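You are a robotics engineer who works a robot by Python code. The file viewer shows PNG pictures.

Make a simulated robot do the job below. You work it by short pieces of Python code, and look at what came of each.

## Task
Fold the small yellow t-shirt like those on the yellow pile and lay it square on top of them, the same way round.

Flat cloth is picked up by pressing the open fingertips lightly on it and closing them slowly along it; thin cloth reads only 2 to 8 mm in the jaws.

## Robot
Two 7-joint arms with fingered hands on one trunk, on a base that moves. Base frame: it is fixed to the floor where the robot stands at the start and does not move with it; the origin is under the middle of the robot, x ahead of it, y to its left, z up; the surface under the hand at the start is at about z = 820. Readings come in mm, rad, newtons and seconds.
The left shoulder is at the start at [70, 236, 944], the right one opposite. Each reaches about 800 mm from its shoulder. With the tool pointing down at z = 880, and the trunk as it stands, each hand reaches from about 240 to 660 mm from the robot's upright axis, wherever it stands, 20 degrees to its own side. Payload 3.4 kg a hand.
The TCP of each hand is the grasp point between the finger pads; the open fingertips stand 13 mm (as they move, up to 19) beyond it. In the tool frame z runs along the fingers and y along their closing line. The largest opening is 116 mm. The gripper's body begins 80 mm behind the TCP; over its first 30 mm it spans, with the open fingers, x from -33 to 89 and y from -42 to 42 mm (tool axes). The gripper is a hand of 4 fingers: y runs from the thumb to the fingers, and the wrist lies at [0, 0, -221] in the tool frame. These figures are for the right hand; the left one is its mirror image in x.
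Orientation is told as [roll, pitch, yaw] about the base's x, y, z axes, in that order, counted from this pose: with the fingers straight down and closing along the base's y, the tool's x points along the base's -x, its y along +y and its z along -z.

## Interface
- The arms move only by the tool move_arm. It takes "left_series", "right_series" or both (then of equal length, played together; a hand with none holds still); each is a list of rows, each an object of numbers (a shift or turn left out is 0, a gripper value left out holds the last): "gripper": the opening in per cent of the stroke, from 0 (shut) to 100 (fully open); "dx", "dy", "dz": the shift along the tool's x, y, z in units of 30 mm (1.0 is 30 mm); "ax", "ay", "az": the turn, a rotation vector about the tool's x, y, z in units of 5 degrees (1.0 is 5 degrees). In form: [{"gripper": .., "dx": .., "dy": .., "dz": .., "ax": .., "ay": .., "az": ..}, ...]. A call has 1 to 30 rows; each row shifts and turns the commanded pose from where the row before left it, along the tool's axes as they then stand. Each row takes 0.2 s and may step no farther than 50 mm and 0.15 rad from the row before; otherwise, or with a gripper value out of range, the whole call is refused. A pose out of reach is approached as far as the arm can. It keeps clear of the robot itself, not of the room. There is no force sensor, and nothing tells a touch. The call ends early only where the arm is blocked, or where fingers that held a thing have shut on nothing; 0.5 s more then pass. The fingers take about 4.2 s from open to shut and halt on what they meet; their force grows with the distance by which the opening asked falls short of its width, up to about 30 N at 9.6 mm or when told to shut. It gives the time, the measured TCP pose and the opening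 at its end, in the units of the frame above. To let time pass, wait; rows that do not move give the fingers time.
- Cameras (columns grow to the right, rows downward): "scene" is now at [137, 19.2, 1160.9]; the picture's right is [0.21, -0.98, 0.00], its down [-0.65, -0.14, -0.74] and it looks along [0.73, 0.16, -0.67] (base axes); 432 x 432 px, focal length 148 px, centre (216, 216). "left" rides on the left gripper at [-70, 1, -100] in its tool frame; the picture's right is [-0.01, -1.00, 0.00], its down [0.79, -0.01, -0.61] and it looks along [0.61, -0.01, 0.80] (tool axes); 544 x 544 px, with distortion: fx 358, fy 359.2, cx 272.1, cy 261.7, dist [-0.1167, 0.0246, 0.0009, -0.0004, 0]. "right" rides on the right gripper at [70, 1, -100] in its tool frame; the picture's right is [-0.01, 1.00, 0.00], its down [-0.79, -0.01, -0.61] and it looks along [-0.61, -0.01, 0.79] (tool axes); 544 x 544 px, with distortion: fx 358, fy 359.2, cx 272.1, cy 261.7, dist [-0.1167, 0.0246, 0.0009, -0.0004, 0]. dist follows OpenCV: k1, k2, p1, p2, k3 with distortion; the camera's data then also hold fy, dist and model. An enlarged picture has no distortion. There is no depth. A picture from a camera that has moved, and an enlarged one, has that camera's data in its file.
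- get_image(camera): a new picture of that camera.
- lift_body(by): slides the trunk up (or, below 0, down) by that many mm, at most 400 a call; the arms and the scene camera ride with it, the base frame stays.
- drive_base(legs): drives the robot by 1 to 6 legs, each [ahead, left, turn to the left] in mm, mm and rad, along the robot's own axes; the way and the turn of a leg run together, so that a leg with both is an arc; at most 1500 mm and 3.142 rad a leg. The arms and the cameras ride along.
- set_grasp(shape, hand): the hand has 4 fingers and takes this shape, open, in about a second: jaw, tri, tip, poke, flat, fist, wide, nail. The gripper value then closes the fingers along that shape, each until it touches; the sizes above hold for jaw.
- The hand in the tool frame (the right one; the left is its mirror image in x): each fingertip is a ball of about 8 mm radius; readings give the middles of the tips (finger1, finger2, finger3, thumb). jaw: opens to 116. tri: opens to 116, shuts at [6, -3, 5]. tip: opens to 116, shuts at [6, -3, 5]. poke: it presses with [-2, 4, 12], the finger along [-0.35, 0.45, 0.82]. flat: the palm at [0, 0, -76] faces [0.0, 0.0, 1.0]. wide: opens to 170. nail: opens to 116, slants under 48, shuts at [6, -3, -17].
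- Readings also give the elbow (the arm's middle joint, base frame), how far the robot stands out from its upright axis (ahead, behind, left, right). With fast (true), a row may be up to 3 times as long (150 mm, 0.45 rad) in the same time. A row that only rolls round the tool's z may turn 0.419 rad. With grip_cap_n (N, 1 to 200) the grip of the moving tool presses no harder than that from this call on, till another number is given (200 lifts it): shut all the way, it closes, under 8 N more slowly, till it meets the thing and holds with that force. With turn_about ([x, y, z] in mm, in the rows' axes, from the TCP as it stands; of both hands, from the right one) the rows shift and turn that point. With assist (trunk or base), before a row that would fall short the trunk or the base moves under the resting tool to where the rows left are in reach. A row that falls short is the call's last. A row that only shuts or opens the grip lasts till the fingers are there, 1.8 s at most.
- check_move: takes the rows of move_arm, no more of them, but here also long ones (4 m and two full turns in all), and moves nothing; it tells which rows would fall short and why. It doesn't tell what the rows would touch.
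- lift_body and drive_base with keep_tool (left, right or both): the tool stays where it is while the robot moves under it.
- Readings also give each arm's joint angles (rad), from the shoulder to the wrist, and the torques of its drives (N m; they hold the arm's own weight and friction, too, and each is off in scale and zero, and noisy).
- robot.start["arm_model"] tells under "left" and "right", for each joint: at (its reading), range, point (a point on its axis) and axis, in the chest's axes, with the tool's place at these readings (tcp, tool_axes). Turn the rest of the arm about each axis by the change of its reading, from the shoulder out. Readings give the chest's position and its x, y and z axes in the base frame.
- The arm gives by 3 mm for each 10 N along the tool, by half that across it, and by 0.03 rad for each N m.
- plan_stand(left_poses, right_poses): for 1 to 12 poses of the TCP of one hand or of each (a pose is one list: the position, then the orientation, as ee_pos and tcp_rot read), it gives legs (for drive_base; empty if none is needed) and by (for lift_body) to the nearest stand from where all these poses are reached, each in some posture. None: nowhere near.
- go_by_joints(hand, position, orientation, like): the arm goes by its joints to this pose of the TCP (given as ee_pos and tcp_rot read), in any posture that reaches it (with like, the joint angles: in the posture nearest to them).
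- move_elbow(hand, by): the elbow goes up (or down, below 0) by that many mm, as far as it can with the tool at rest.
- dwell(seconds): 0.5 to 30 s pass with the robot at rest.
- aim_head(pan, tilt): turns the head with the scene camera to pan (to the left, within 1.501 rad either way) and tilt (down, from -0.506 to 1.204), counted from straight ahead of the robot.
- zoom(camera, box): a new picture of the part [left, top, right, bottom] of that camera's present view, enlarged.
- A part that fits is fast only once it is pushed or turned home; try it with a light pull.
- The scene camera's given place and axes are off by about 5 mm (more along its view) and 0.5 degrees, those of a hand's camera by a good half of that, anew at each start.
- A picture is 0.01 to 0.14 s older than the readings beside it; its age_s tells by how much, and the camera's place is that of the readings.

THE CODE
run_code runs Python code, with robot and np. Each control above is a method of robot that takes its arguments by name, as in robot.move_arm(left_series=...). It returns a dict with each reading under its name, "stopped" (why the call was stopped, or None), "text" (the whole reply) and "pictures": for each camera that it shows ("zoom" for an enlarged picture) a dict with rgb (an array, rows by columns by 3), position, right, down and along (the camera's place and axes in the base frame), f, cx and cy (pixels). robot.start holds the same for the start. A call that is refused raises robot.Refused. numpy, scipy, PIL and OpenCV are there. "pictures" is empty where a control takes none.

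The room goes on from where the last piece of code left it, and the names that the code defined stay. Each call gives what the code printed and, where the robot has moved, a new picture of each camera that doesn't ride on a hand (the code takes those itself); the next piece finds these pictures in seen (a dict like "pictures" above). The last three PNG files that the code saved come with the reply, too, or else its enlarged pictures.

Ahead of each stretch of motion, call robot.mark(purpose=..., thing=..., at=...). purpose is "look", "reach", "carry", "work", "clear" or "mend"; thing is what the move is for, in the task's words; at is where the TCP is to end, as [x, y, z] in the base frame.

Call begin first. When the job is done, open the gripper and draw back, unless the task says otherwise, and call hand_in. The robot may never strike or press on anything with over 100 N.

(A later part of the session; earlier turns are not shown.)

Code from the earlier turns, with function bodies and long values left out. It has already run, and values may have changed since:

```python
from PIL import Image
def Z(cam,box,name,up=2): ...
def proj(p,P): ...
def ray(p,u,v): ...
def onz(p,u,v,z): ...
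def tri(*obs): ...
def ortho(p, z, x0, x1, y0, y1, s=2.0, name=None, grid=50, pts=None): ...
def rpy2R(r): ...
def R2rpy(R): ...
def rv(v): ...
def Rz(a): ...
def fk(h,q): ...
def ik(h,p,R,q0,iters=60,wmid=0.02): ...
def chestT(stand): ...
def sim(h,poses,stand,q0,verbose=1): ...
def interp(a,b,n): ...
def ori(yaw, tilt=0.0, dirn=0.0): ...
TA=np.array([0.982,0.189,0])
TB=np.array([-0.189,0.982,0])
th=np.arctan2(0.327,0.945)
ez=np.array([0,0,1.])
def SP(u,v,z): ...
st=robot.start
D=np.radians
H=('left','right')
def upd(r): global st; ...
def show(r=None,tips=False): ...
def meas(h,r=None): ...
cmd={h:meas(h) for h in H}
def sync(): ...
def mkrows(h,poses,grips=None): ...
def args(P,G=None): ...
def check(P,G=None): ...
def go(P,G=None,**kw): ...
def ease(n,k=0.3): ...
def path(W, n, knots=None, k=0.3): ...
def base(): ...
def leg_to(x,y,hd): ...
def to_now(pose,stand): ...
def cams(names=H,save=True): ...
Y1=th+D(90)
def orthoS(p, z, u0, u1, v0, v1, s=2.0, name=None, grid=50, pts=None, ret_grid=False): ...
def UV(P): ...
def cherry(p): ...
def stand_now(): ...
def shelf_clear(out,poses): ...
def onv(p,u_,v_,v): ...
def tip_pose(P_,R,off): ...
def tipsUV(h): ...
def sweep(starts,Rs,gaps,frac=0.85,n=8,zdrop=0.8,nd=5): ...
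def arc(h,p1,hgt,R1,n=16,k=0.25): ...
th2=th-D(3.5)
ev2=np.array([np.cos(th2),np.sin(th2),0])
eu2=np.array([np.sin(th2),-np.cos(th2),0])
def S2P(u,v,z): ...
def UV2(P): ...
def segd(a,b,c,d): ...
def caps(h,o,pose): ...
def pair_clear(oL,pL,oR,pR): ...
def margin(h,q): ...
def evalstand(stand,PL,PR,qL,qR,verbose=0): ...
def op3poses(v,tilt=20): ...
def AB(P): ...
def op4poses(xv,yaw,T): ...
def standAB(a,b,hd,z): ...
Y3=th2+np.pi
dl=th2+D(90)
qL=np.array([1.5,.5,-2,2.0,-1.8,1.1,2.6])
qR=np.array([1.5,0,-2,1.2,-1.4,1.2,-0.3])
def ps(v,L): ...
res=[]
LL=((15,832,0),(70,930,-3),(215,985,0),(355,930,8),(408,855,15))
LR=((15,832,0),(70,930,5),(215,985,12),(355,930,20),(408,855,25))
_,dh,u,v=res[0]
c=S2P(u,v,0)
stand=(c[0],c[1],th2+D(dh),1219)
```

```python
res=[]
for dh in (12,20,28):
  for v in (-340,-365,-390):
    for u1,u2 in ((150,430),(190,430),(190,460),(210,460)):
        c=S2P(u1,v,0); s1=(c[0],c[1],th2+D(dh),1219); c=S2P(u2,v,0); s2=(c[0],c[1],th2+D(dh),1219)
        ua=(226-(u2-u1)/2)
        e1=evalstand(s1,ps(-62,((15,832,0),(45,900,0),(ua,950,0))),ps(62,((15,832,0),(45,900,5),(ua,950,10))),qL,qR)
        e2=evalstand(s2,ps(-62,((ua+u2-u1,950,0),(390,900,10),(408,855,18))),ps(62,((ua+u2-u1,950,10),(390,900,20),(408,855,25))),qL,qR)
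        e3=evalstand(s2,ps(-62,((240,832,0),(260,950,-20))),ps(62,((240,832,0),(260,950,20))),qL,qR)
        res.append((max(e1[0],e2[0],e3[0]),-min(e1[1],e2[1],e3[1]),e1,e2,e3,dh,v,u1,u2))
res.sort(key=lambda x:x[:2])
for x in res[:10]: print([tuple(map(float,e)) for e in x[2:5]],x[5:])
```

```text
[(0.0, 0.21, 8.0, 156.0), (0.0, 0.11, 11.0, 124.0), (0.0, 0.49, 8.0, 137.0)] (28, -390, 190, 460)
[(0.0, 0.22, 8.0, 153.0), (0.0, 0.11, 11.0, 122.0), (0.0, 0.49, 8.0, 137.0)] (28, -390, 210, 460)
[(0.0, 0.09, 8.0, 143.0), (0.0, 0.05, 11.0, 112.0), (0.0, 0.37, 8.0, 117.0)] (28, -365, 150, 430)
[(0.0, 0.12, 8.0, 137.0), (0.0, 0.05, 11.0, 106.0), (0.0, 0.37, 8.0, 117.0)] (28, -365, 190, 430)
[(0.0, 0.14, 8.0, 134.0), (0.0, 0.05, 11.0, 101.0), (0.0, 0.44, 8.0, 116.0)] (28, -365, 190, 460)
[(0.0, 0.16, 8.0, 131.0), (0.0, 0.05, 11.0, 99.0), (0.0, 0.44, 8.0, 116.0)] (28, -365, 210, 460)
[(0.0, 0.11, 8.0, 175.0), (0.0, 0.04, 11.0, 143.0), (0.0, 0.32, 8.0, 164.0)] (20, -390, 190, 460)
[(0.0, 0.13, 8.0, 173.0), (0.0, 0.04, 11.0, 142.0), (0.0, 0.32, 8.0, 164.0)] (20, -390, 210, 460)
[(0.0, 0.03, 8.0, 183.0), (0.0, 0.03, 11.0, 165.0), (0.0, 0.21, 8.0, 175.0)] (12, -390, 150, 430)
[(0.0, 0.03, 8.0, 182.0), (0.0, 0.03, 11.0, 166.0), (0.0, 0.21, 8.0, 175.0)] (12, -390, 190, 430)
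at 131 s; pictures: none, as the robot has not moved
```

```python
c=S2P(210,-385,0); stand3=np.array([c[0],c[1],th2+D(28)])
P={};G={}
for h,d,e in (('left',-ev2,4),('right',-(np.cos(D(31))*ev2+np.sin(D(31))*eu2),3)):
    p,R=cmd[h]; p=p-ev2*e
    P[h]=[(p,R)]+[(p+d*9*t+ez*3*t,R) for t in np.arange(1,6)/5]; G[h]=[None]+list(np.linspace(14,36,5))
pre={'left':(S2P(20,-62,895),ori(Y3)),'right':(S2P(20,62,895),ori(Y3))}
for h in H:
    a_=P[h][-1]; b_=to_now(pre[h],stand3); m=interp(a_,b_,5)[0]
    P[h]+=path([a_,(a_[0]*0.9+b_[0]*0.1+ez*32,m[1]),b_],17,knots=[0,1,5],k=0.2); G[h]+=[36,38,40,44]+[48]*13
    print(UV2(b_[0]))
r=check(P,G)
if r['text'].startswith('every row'):
    robot.mark(purpose='clear',thing='small yellow t-shirt',at=P['right'][7][0].round(0).tolist())
    go(P,G); show()
    b=Z('scene',[150,215,330,395],'b')
    orthoS(b,825,-40,490,-330,50,1.9,'o2');
```

```text
[166.63  49.03 895.  ]
[217.28 162.21 895.  ]
check: every row is in reach
left fingertips at the last pose, as now bent (base frame): [[501.0, 114.0, 895.0], [539.0, 106.0, 893.0], [541.0, 121.0, 894.0], [503.0, 129.0, 893.0]]
right fingertips at the last pose, as now bent (base frame): [[663.0, 90.0, 897.0], [625.0, 94.0, 894.0], [627.0, 107.0, 896.0], [664.0, 104.0, 896.0]]
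left res [-0.7 -0.5 -0.5] rot [-0.002, 0.0, 0.0] gap 46.2
right res [1.  0.3 0.9] rot [-0.003, -0.002, 0.002] gap 46.2
t 136.5 stopped None base [174.0, -22.5, 0.34] chest [178.9, -22.6, 1218.8]
left [520.9 117.1 894.5] [0.002, 0.0, 2.993] gap 46.2 q [ 1.42  0.39 -1.75  1.9  -1.78  1.4   2.62] elb [381.0, 383.0, 1176.0]
right [645.2  99.5 895.9] [0.003, 0.002, 2.995] gap 46.2 q [ 1.63  0.29 -1.96  1.47 -1.48  1.21  0.07] elb [592.0, -183.0, 1224.0]
at 137 s; pictures: scene, b.png, o2.png
```

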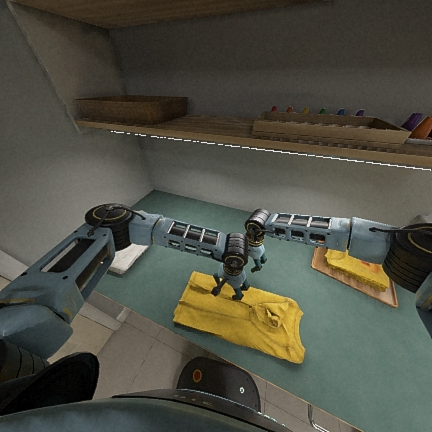

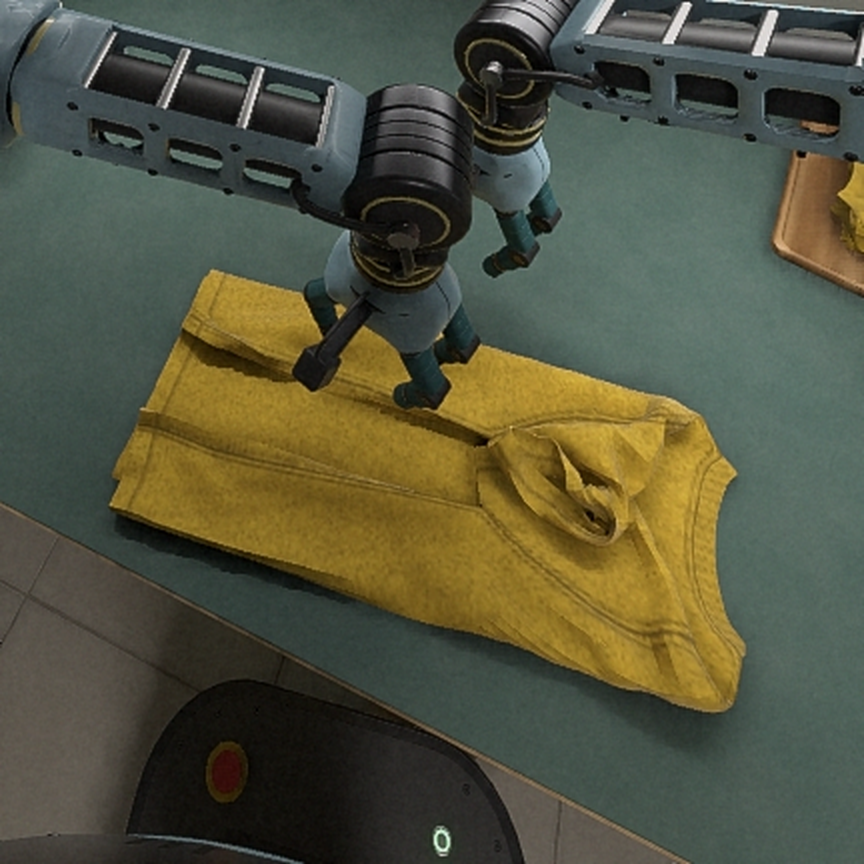

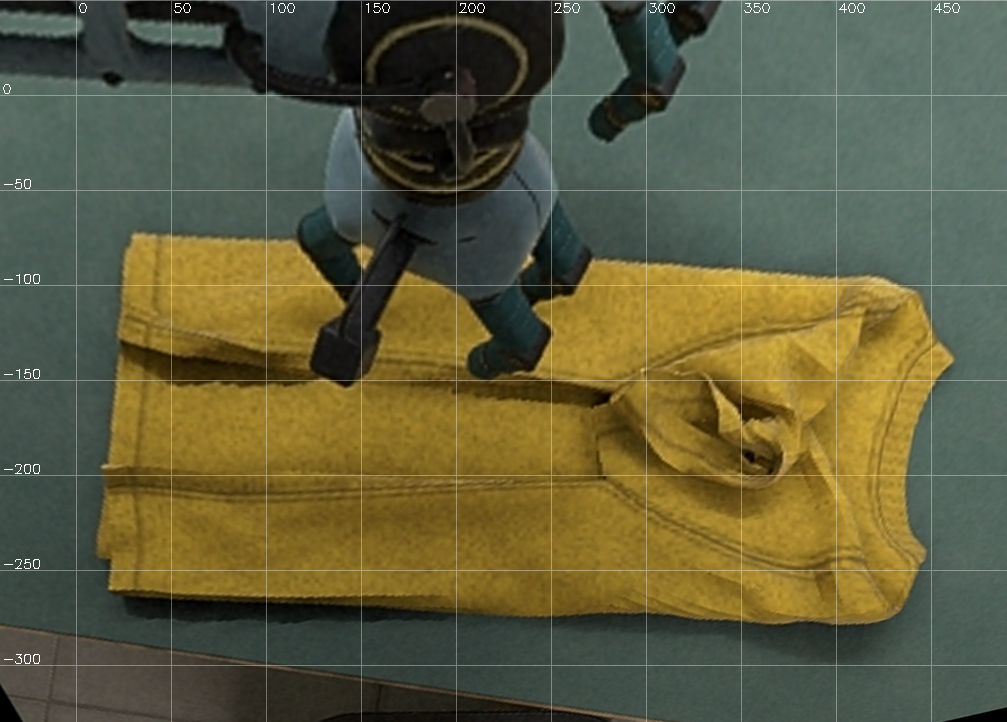

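```python
a=Z('scene',[240,285,305,350],'a')
C22=cams()
```

```text
at 137 s; pictures: a.png, hands.png
```

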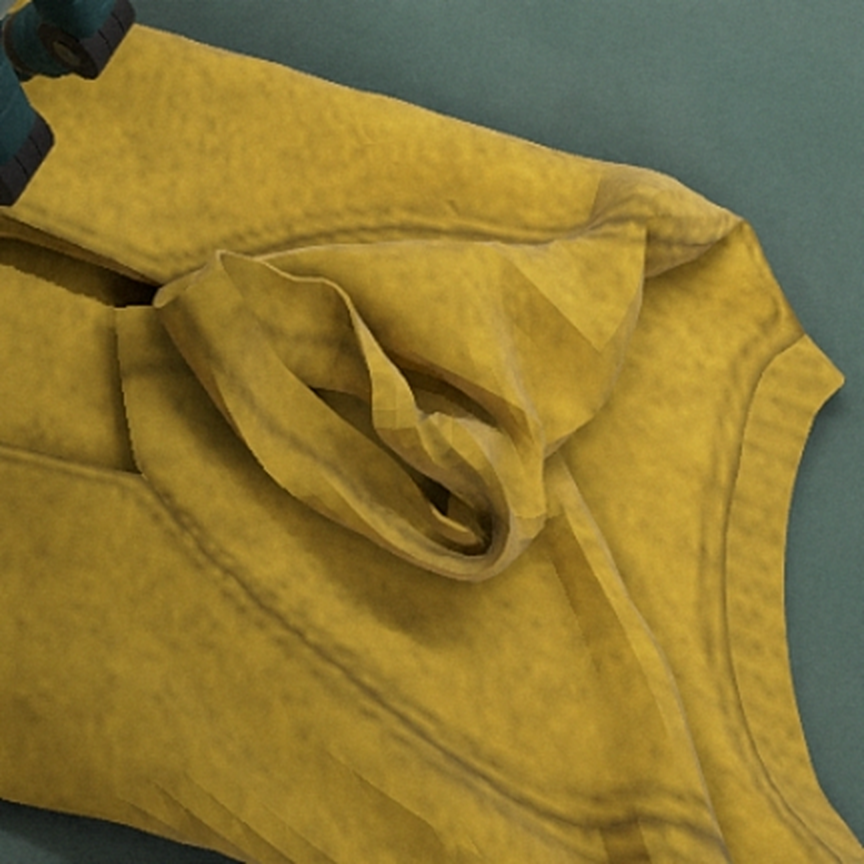

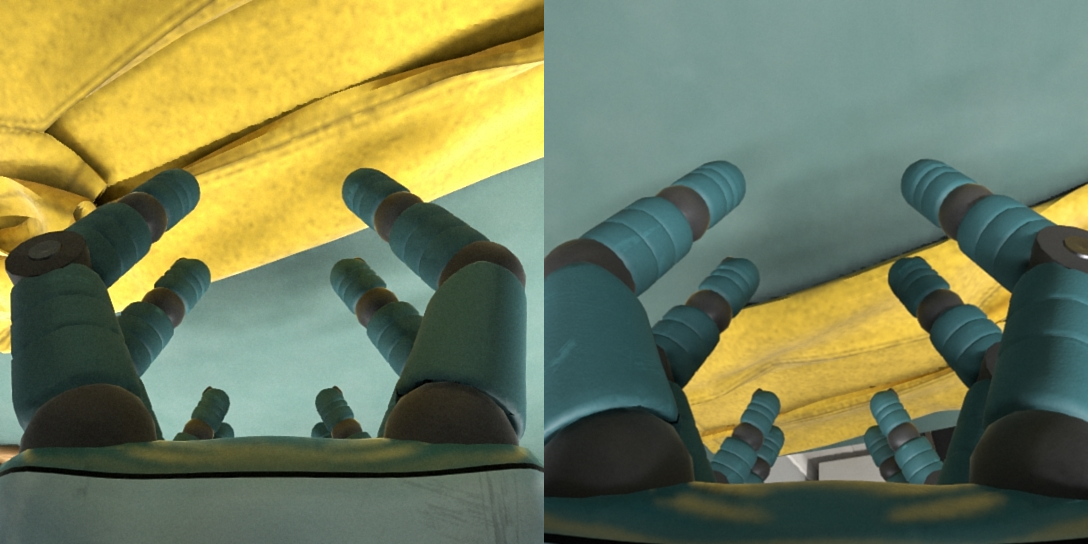

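```python
robot.mark(purpose='mend',thing='small yellow t-shirt',at=SP(296,-236,845).round(0).tolist())
Rh=cmd['right'][1]
W=[cmd['right'],(SP(352,-92,868),Rh),(SP(356,-116,849),Rh),(SP(338,-165,845.5),Rh),(SP(318,-212,843),Rh),(SP(305,-238,844),Rh)]
Pr=path(W,20,knots=[0,2.2,3.2,5,7,8],k=0.15)
Pr+=path([Pr[-1],(SP(303,-235,872),Rh),(SP(292,-170,895),Rh)],6,knots=[0,1,2.2],k=0.35)
Gr=[40,34,28,24]+[24]*22
r=check({'right':Pr},{'right':Gr})
if r['text'].startswith('every row'):
    go({'right':Pr},{'right':Gr}); show()
    a=Z('scene',[235,280,315,360],'a')
    C22=cams()
```

```text
check: every row is in reach
right fingertips at the last pose, as now bent (base frame): [[531.0, -23.0, 891.0], [493.0, -17.0, 891.0], [502.0, 44.0, 891.0], [539.0, 40.0, 891.0]]
right res [ 1.3 -1.5  0.1] rot [0.002, -0.002, -0.001] gap 23.1
t 142.4 stopped None base [174.0, -22.5, 0.34] chest [178.4, -23.1, 1217.7]
left [520.6 118.  895. ] [0.007, 0.004, 2.99] gap 45.8 q [ 1.45  0.4  -1.77  1.9  -1.76  1.37  2.61] elb [381.0, 384.0, 1180.0]
right [516.6   9.5 895.1] [-0.002, 0.002, 2.992] gap 23.1 q [ 1.68  0.58 -2.02  2.18 -1.73  1.2   0.53] elb [592.0, -263.0, 1232.0]
at 142 s; pictures: scene, a.png, hands.png
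```

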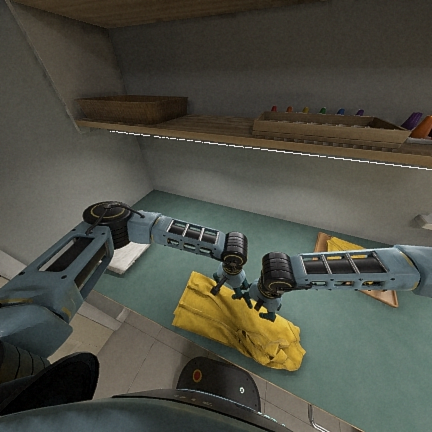

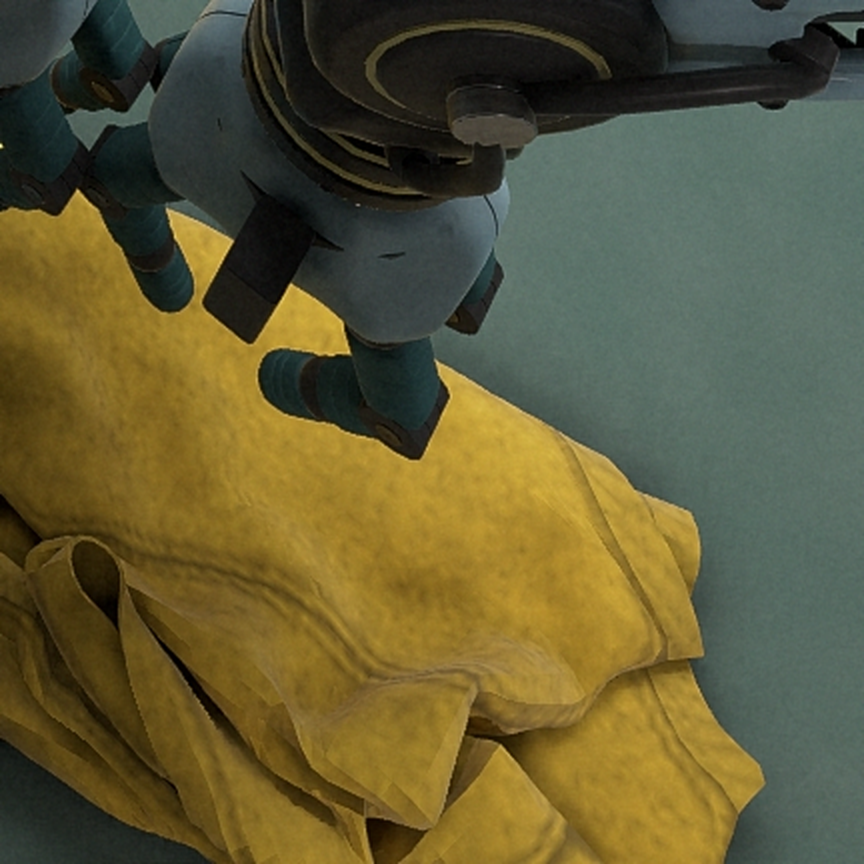

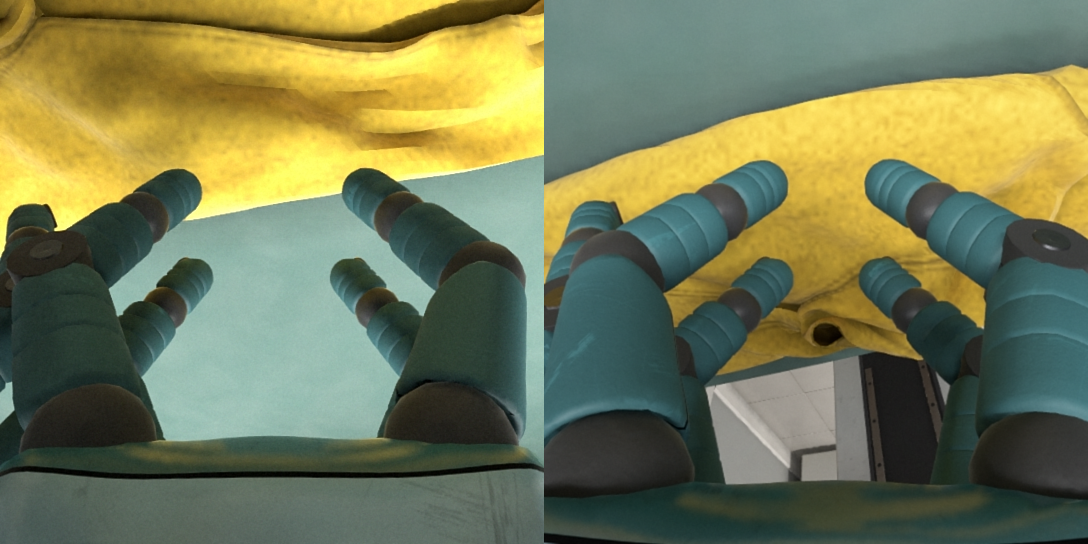

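```python
b=Z('scene',[160,245,320,405],'b')
orthoS(b,827,-40,490,-350,0,1.9,'o2')
a=Z('scene',[225,315,295,385],'a')
```

```text
at 142 s; pictures: b.png, o2.png, a.png
```

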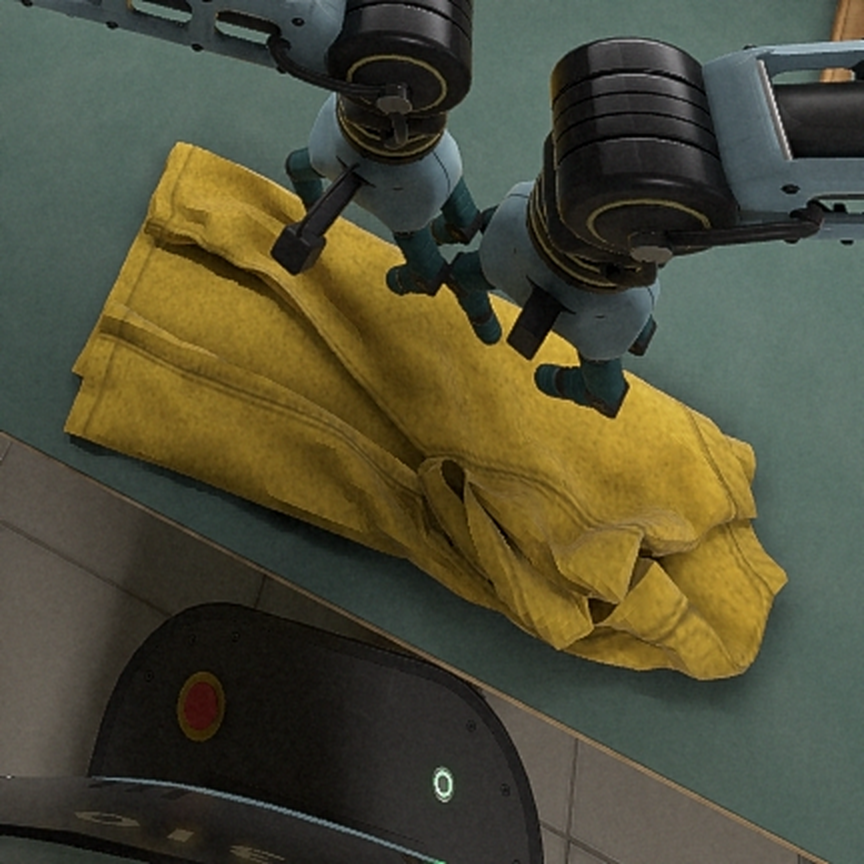

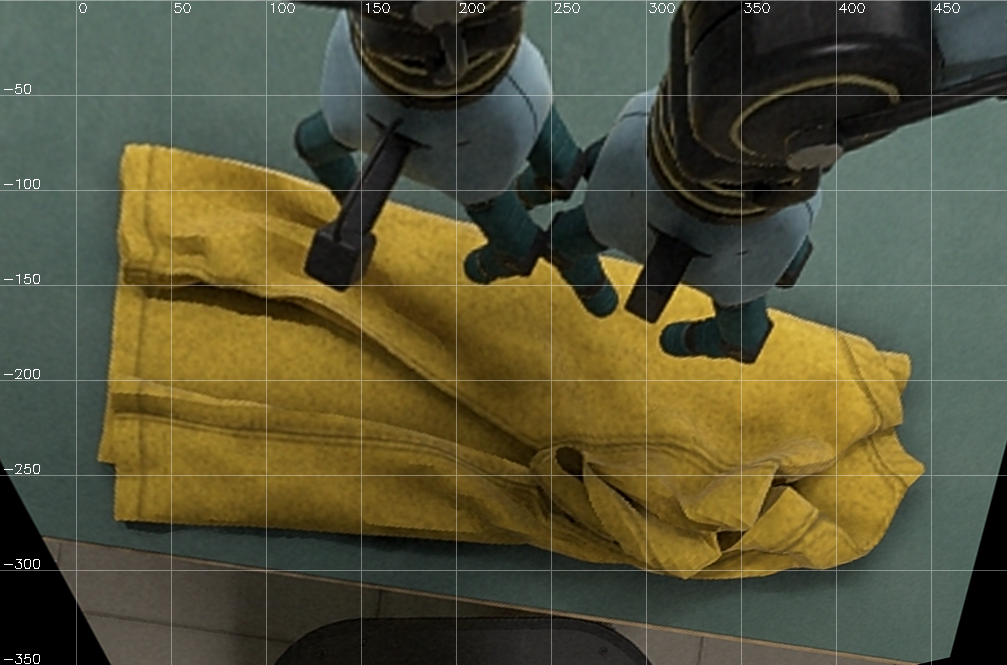

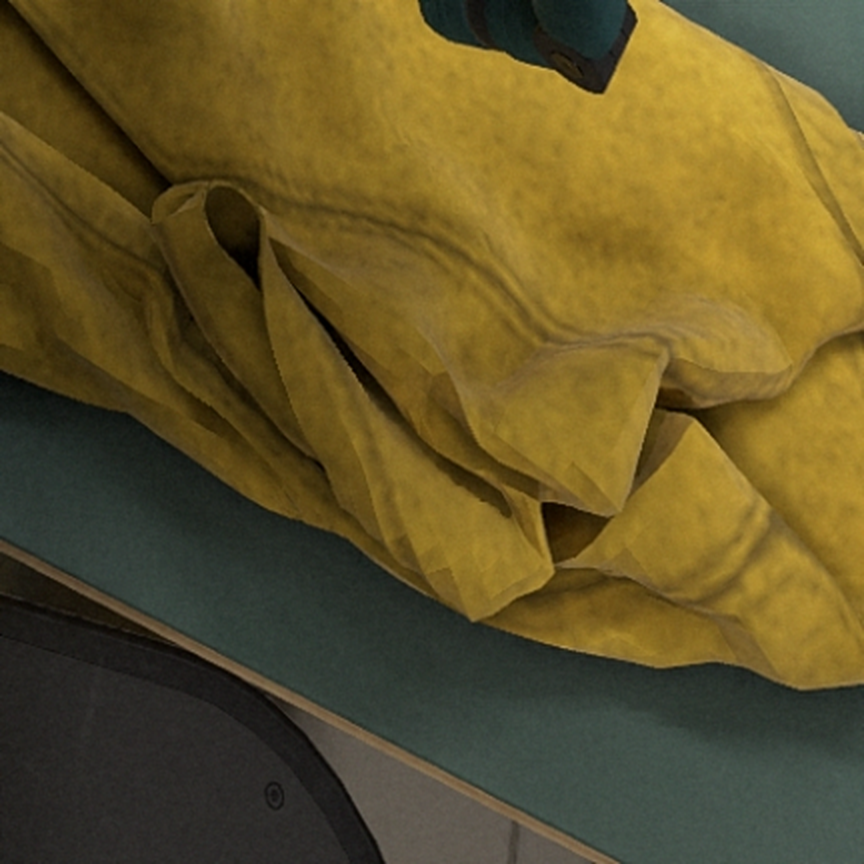

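```python
robot.mark(purpose='mend',thing='small yellow t-shirt',at=SP(296,-280,850).round(0).tolist())
Rl=ori(Y1-D(6)); Rq=ori(th+D(222))
P={'left':path([cmd['left'],(SP(56,-138,872),Rl)],12,k=0.25),'right':path([cmd['right'],(SP(295,-272,895),Rq)],12,k=0.25)}
G={'left':[42,38,34,30]+[28]*8,'right':[28,32,36]+[36]*9}
r=check(P,G)
if r['text'].startswith('every row'):
    go(P,G); show()
    C23=cams()
    im1=orthoS(C23['left'],828,-10,140,-210,-60,3.6,ret_grid=True,grid=20,pts=tipsUV('left')); im2=orthoS(C23['right'],845,220,370,-340,-190,3.6,ret_grid=True,grid=20,pts=tipsUV('right'))
    Image.fromarray(np.hstack([im1,im2])).save('o1.png')
    zr1=Z('right',[70,20,470,420],'b')
```

```text
check: every row is in reach
left fingertips at the last pose, as now bent (base frame): [[433.0, 256.0, 866.0], [442.0, 219.0, 866.0], [503.0, 233.0, 866.0], [495.0, 270.0, 866.0]]
right fingertips at the last pose, as now bent (base frame): [[448.0, -19.0, 890.0], [430.0, -52.0, 890.0], [395.0, -33.0, 890.0], [413.0, -1.0, 891.0]]
left res [-1.1  0.2 -0.4] rot [-0.001, -0.003, -0.003] gap 26.6
right res [ 1.2 -0.3  0.4] rot [-0.0, 0.0, 0.002] gap 35.0
t 145.4 stopped None base [174.0, -22.5, 0.34] chest [177.7, -22.5, 1219.2]
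left [467.3 244.7 871.6] [-0.003, 0.002, 1.796] gap 26.6 q [ 1.51  0.86 -1.94  2.15 -1.84  1.24  1.22] elb [285.0, 467.0, 1198.0]
right [421.1 -25.5 895.4] [0.0, 0.0, -2.073] gap 35.0 q [ 1.75  0.48 -2.15  2.48 -1.87  1.15 -0.28] elb [593.0, -239.0, 1250.0]
at 145 s; pictures: scene, hands.png, o1.png, b.png
```

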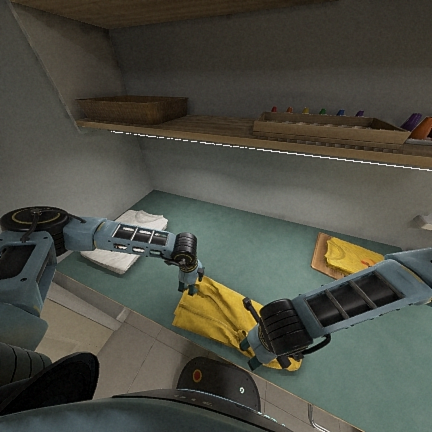

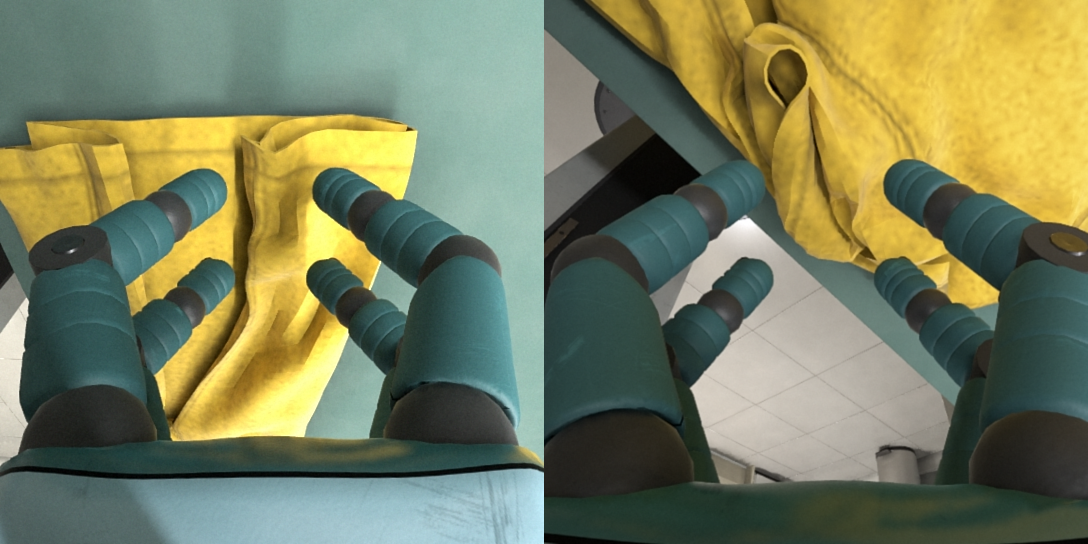

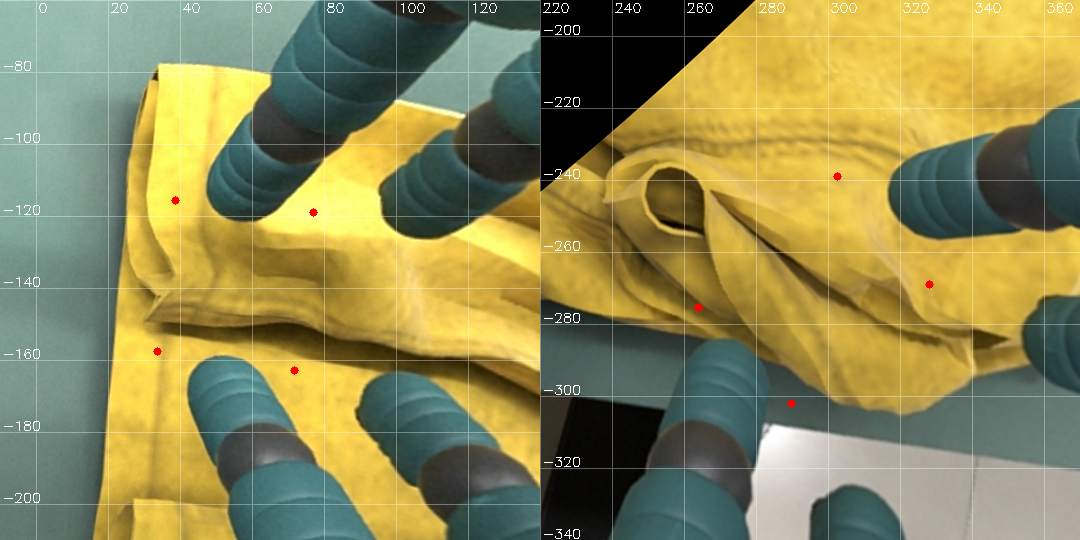

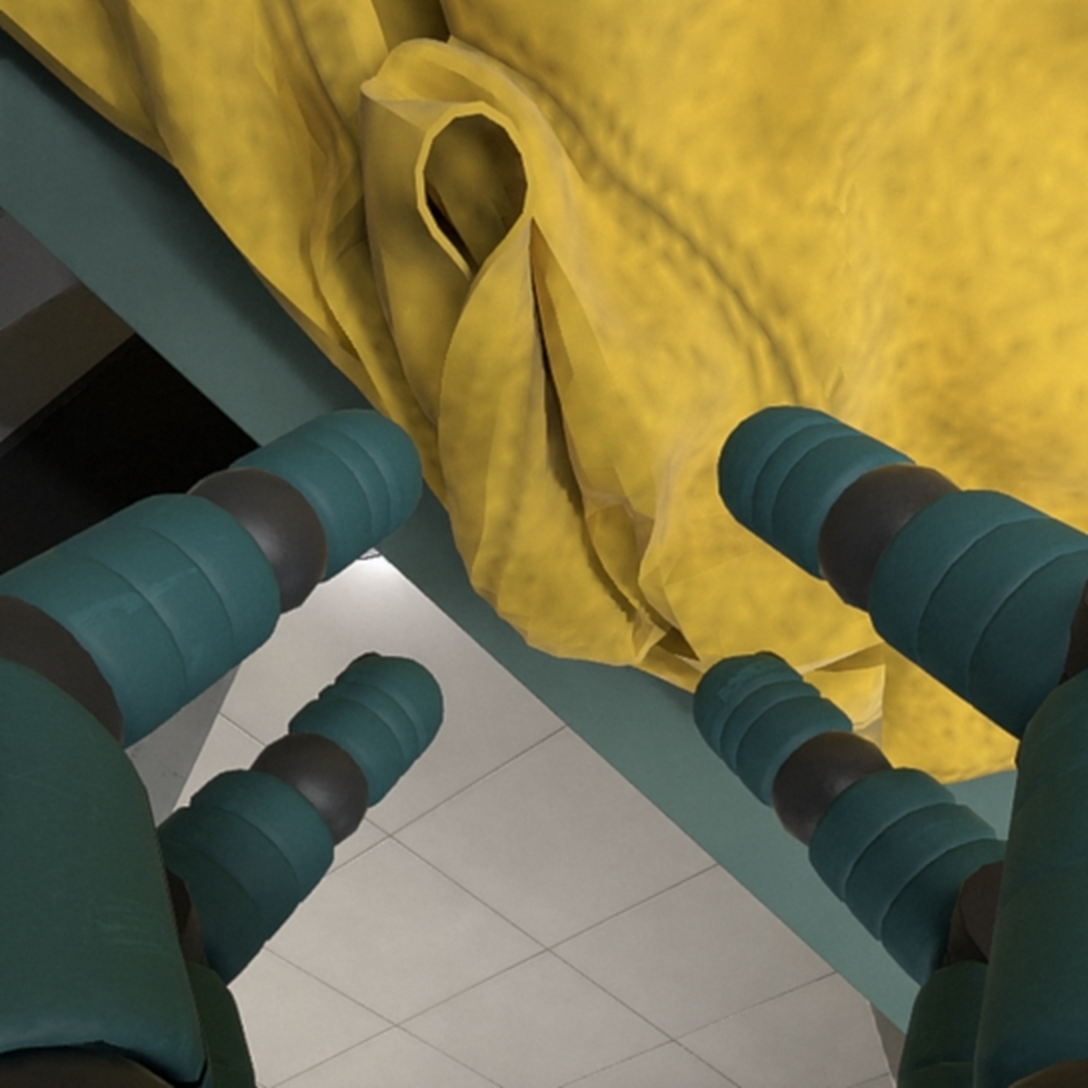

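```python
for n,s_,r_ in (('corner',(152,215),(363,90)),('loopV',(260,285),(470,278)),('notch',(268,236),(533,218)),('looptop',(228,186),(475,105)),('tip',(475,622),(525,640)),('c2',(553,572),(655,640)),('sleevefold',(437,372),(660,470)),('pt',(668,352),(885,650))):
    X,e=tri((a,s_[0]/2,s_[1]/2),(zr1,r_[0]/2,r_[1]/2)); print(n,UV(X),e)
```

```text
corner [ 237.59 -247.54  838.03] [0.2, 0.2]
loopV [ 265.67 -256.61  842.65] [0.0, 0.0]
notch [ 268.34 -244.4   833.31] [0.2, 0.2]
looptop [ 253.54 -237.77  844.11] [2.5, 2.5]
tip [ 318.73 -306.    843.3 ] [1.0, 1.0]
c2 [ 340.06 -291.32  837.81] [3.8, 3.8]
sleevefold [ 312.66 -261.8   838.13] [2.7, 2.7]
pt [ 358.65 -251.44  866.91] [1.0, 1.0]
at 145 s; pictures: none, as the robot has not moved
```

```python
P,G=sweep({'left':SP(64,-141,837.3),'right':SP(295,-278,846)},{'left':Rl,'right':Rq},{'left':29,'right':32},frac={'left':-0.8,'right':0},n=6)
go(P,G); show(tips=True)
a=Z('left',[150,70,410,330],'a')
b=Z('right',[130,70,430,370],'b')
```

```text
left res [-1.4  0.1 -0.2] rot [0.0, -0.002, -0.003] gap 15.4
right res [ 1.4 -0.2  1.3] rot [0.0, 0.0, 0.0] gap 17.8
t 148.1 stopped None base [174.0, -22.5, 0.34] chest [177.6, -22.7, 1219.2]
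left [478.1 238.6 836.3] [-0.002, 0.0, 1.796] gap 15.4 q [ 1.44  0.78 -1.96  2.04 -1.9   1.19  1.22] elb [301.0, 456.0, 1180.0]
   tips [[-18.7, 6.0, 0.1], [18.6, 8.2, 1.6], [19.4, -7.8, 1.2], [-19.1, -9.9, 1.8]] tq [10.02, 0.28, 4.94, 1.47, -0.2, -0.06, 0.06]
right [415.7 -27.4 846.5] [0.0, 0.0, -2.075] gap 17.8 q [ 1.62  0.43 -2.25  2.4  -2.05  1.11 -0.23] elb [595.0, -225.0, 1215.0]
   tips [[18.4, 7.1, -0.1], [-19.7, 7.9, 1.2], [-19.4, -7.5, 1.5], [18.5, -11.2, 0.4]] tq [14.27, -1.1, 2.42, 1.3, 0.01, 0.04, 0.07]
at 149 s; pictures: scene, a.png, b.png
```

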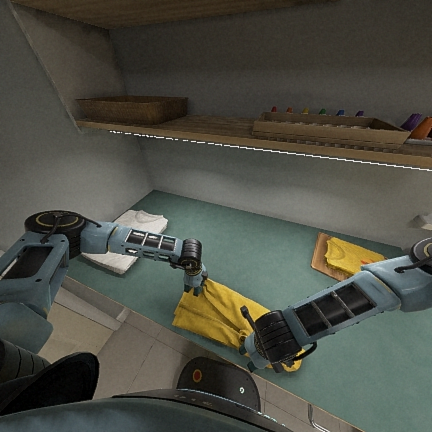

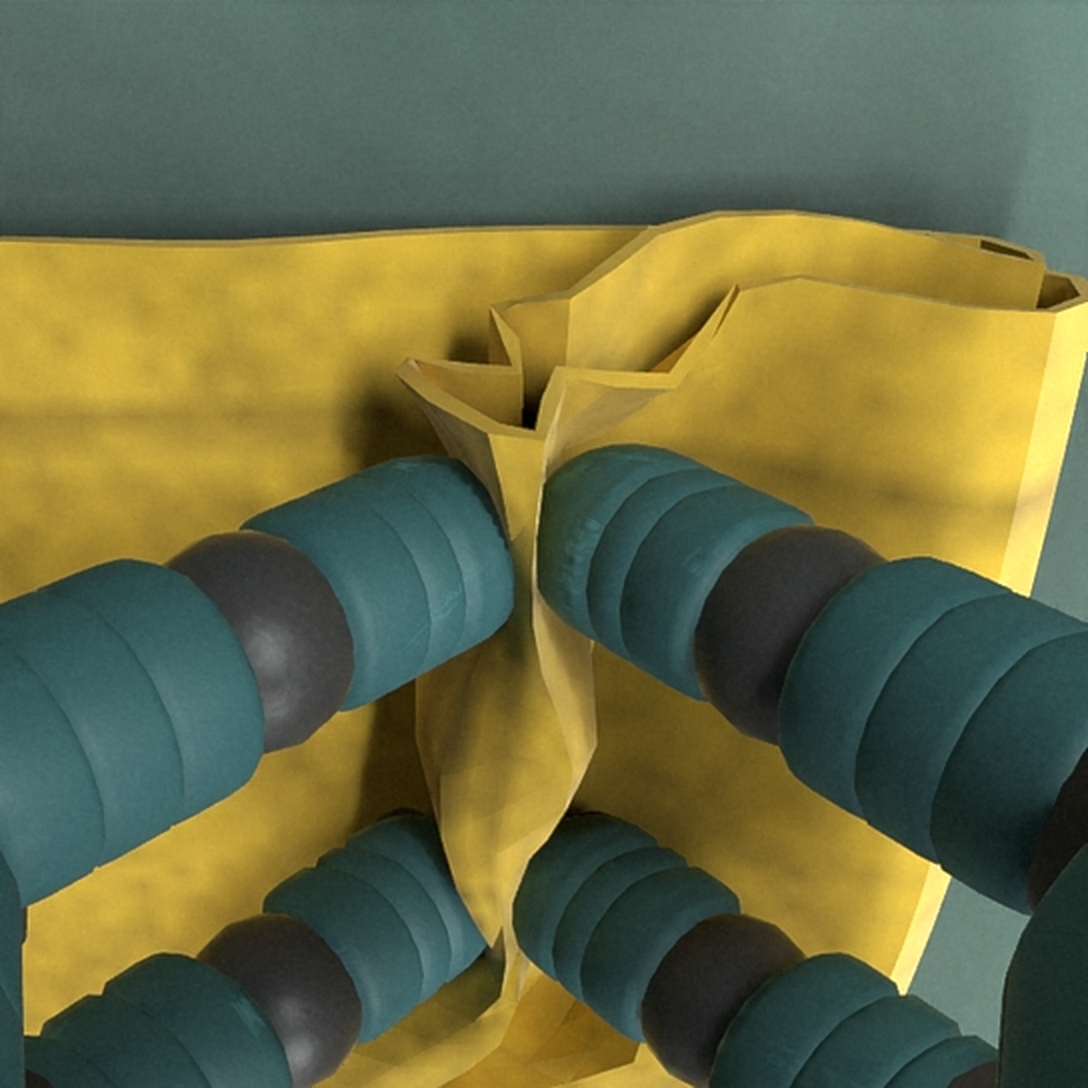

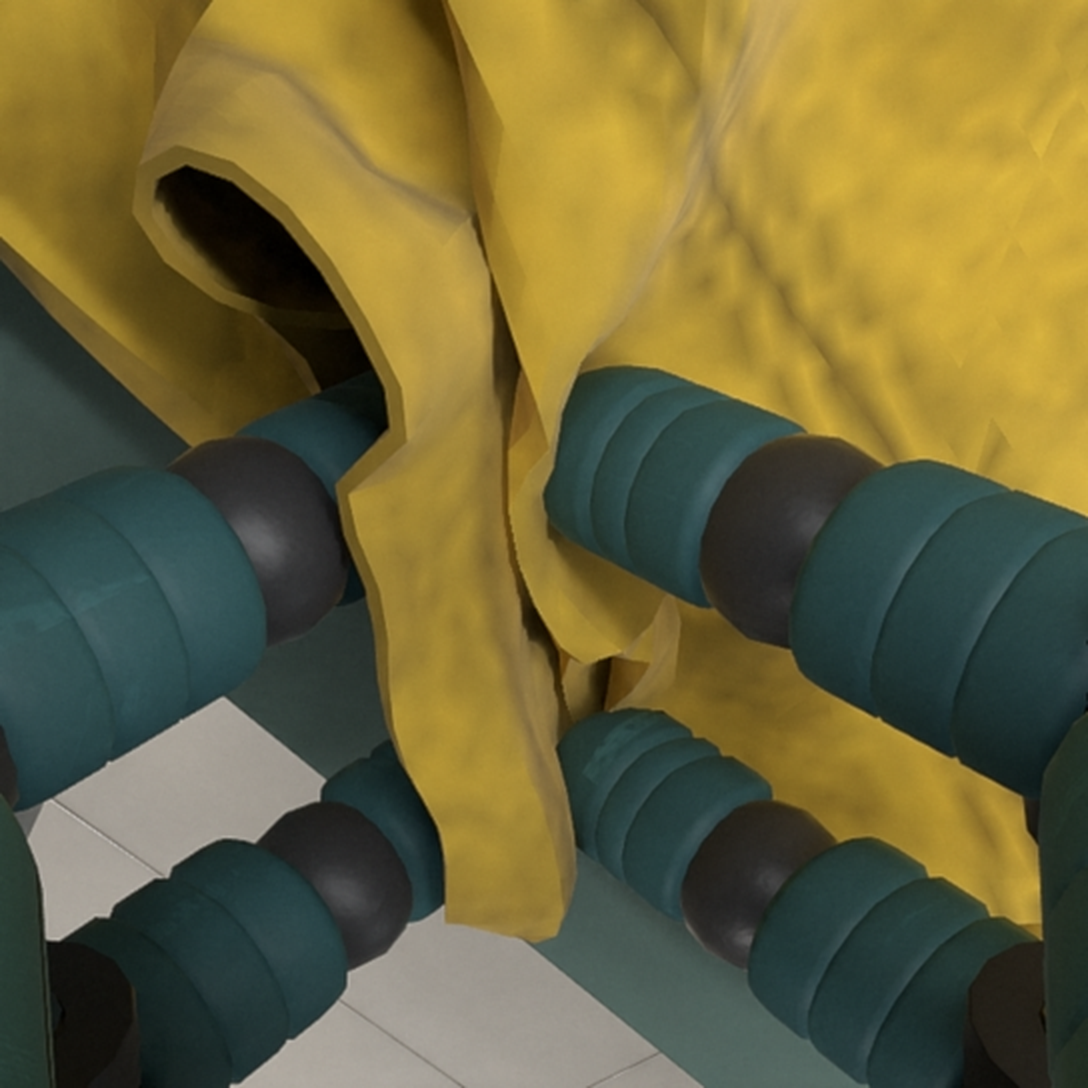

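```python
robot.mark(purpose='mend',thing='small yellow t-shirt',at=SP(320,-110,935).round(0).tolist())
P={'left':path([cmd['left'],(SP(65,-118,860),Rl),(SP(67,-75,880),Rl)],12,k=0.3),
   'right':path([cmd['right'],(SP(300,-245,905),ori(th+D(228))),(SP(318,-110,938),ori(th+D(255)))],12,k=0.3)}
print([round(np.linalg.norm(x[0]-y[0])) for x,y in zip(P['left'],P['right'])])
r=check(P)
if r['text'].startswith('every row'):
    go(P); sync() if st['stopped'] else None; show()
    C24=cams()
    b=Z('scene',[160,225,340,405],'b')
```

```text
[273, 273, 272, 271, 268, 266, 264, 262, 261, 260, 260, 260]
check: every row is in reach
left fingertips at the last pose, as now bent (base frame): [[521.0, 271.0, 879.0], [527.0, 234.0, 878.0], [543.0, 237.0, 878.0], [536.0, 275.0, 878.0]]
right fingertips at the last pose, as now bent (base frame): [[587.0, 25.0, 940.0], [591.0, -13.0, 938.0], [575.0, -14.0, 938.0], [569.0, 23.0, 938.0]]
left res [-0.9 -0.6 -0.2] rot [0.0, -0.002, -0.001] gap 15.0
right res [ 1.2 -0.4  1.2] rot [-0.001, -0.007, 0.002] gap 17.5
t 151.7 stopped None base [174.0, -22.5, 0.34] chest [178.4, -22.6, 1219.8]
left [530.6 254.1 879.8] [-0.002, 0.0, 1.798] gap 15.0 q [ 1.52  0.73 -1.89  1.89 -1.72  1.25  1.07] elb [316.0, 449.0, 1201.0]
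right [581.7   5.6 939.2] [0.007, -0.002, -1.497] gap 17.5 q [ 1.87  0.62 -2.07  2.05 -1.51  1.18 -1.52] elb [583.0, -278.0, 1277.0]
at 152 s; pictures: scene, hands.png, b.png
```

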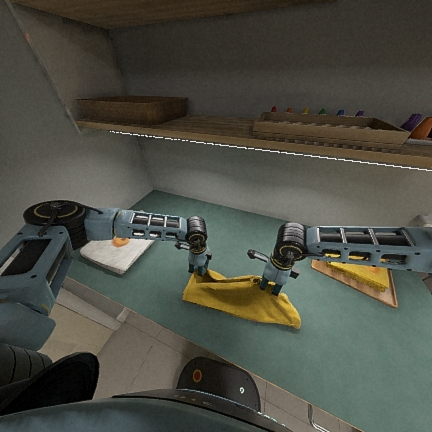

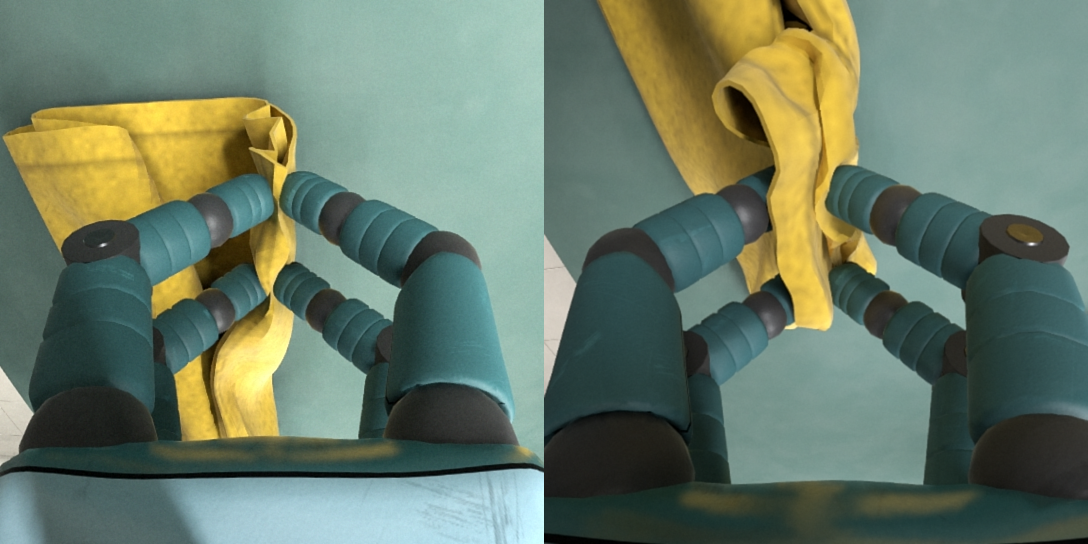

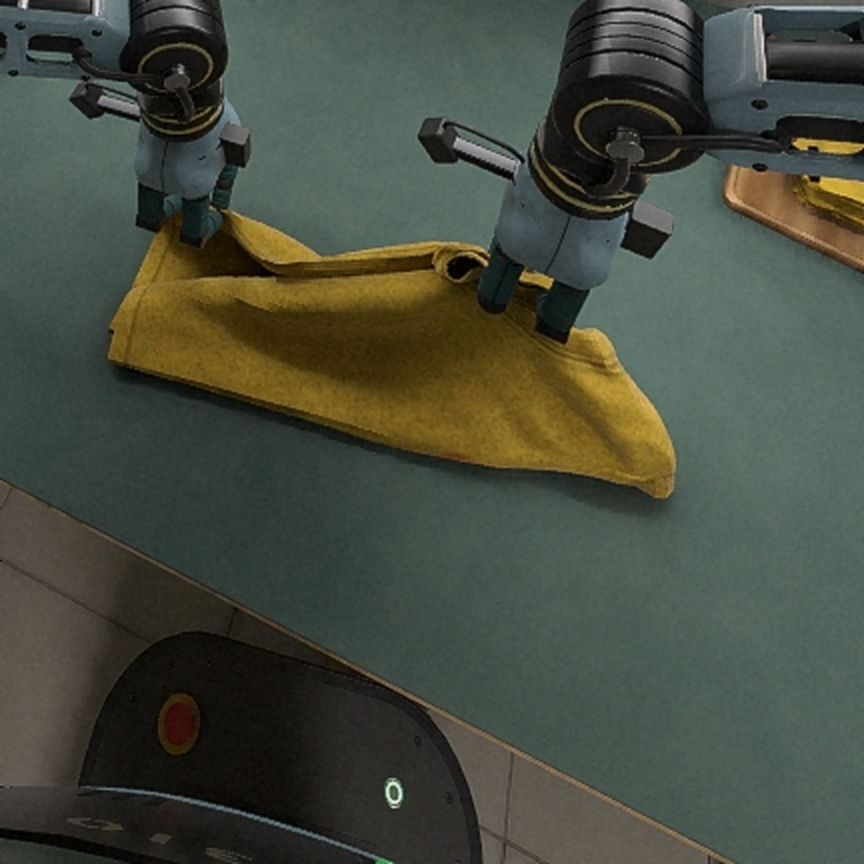

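```python
for n,uv in dict(hemnear=(108,360),mid=(300,410),cherry=(455,458),mid2=(560,472),collar=(668,497),hemseam=(128,290)).items(): print(n,UV(onz(b,uv[0]/2,uv[1]/2,828)))
orthoS(C24['left'],826,-20,200,-260,-20,3.6,'o1',grid=20)
a=Z('scene',[235,255,310,330],'a')
c=Z('right',[100,0,420,360],'c')
```

```text
hemnear [  25.78 -193.17  828.  ]
mid [ 179.19 -193.71  828.  ]
cherry [ 293.27 -198.82  828.  ]
mid2 [ 366.05 -190.9   828.  ]
collar [ 437.96 -189.36  828.  ]
hemseam [  21.4  -138.77  828.  ]
at 152 s; pictures: o1.png, a.png, c.png
```

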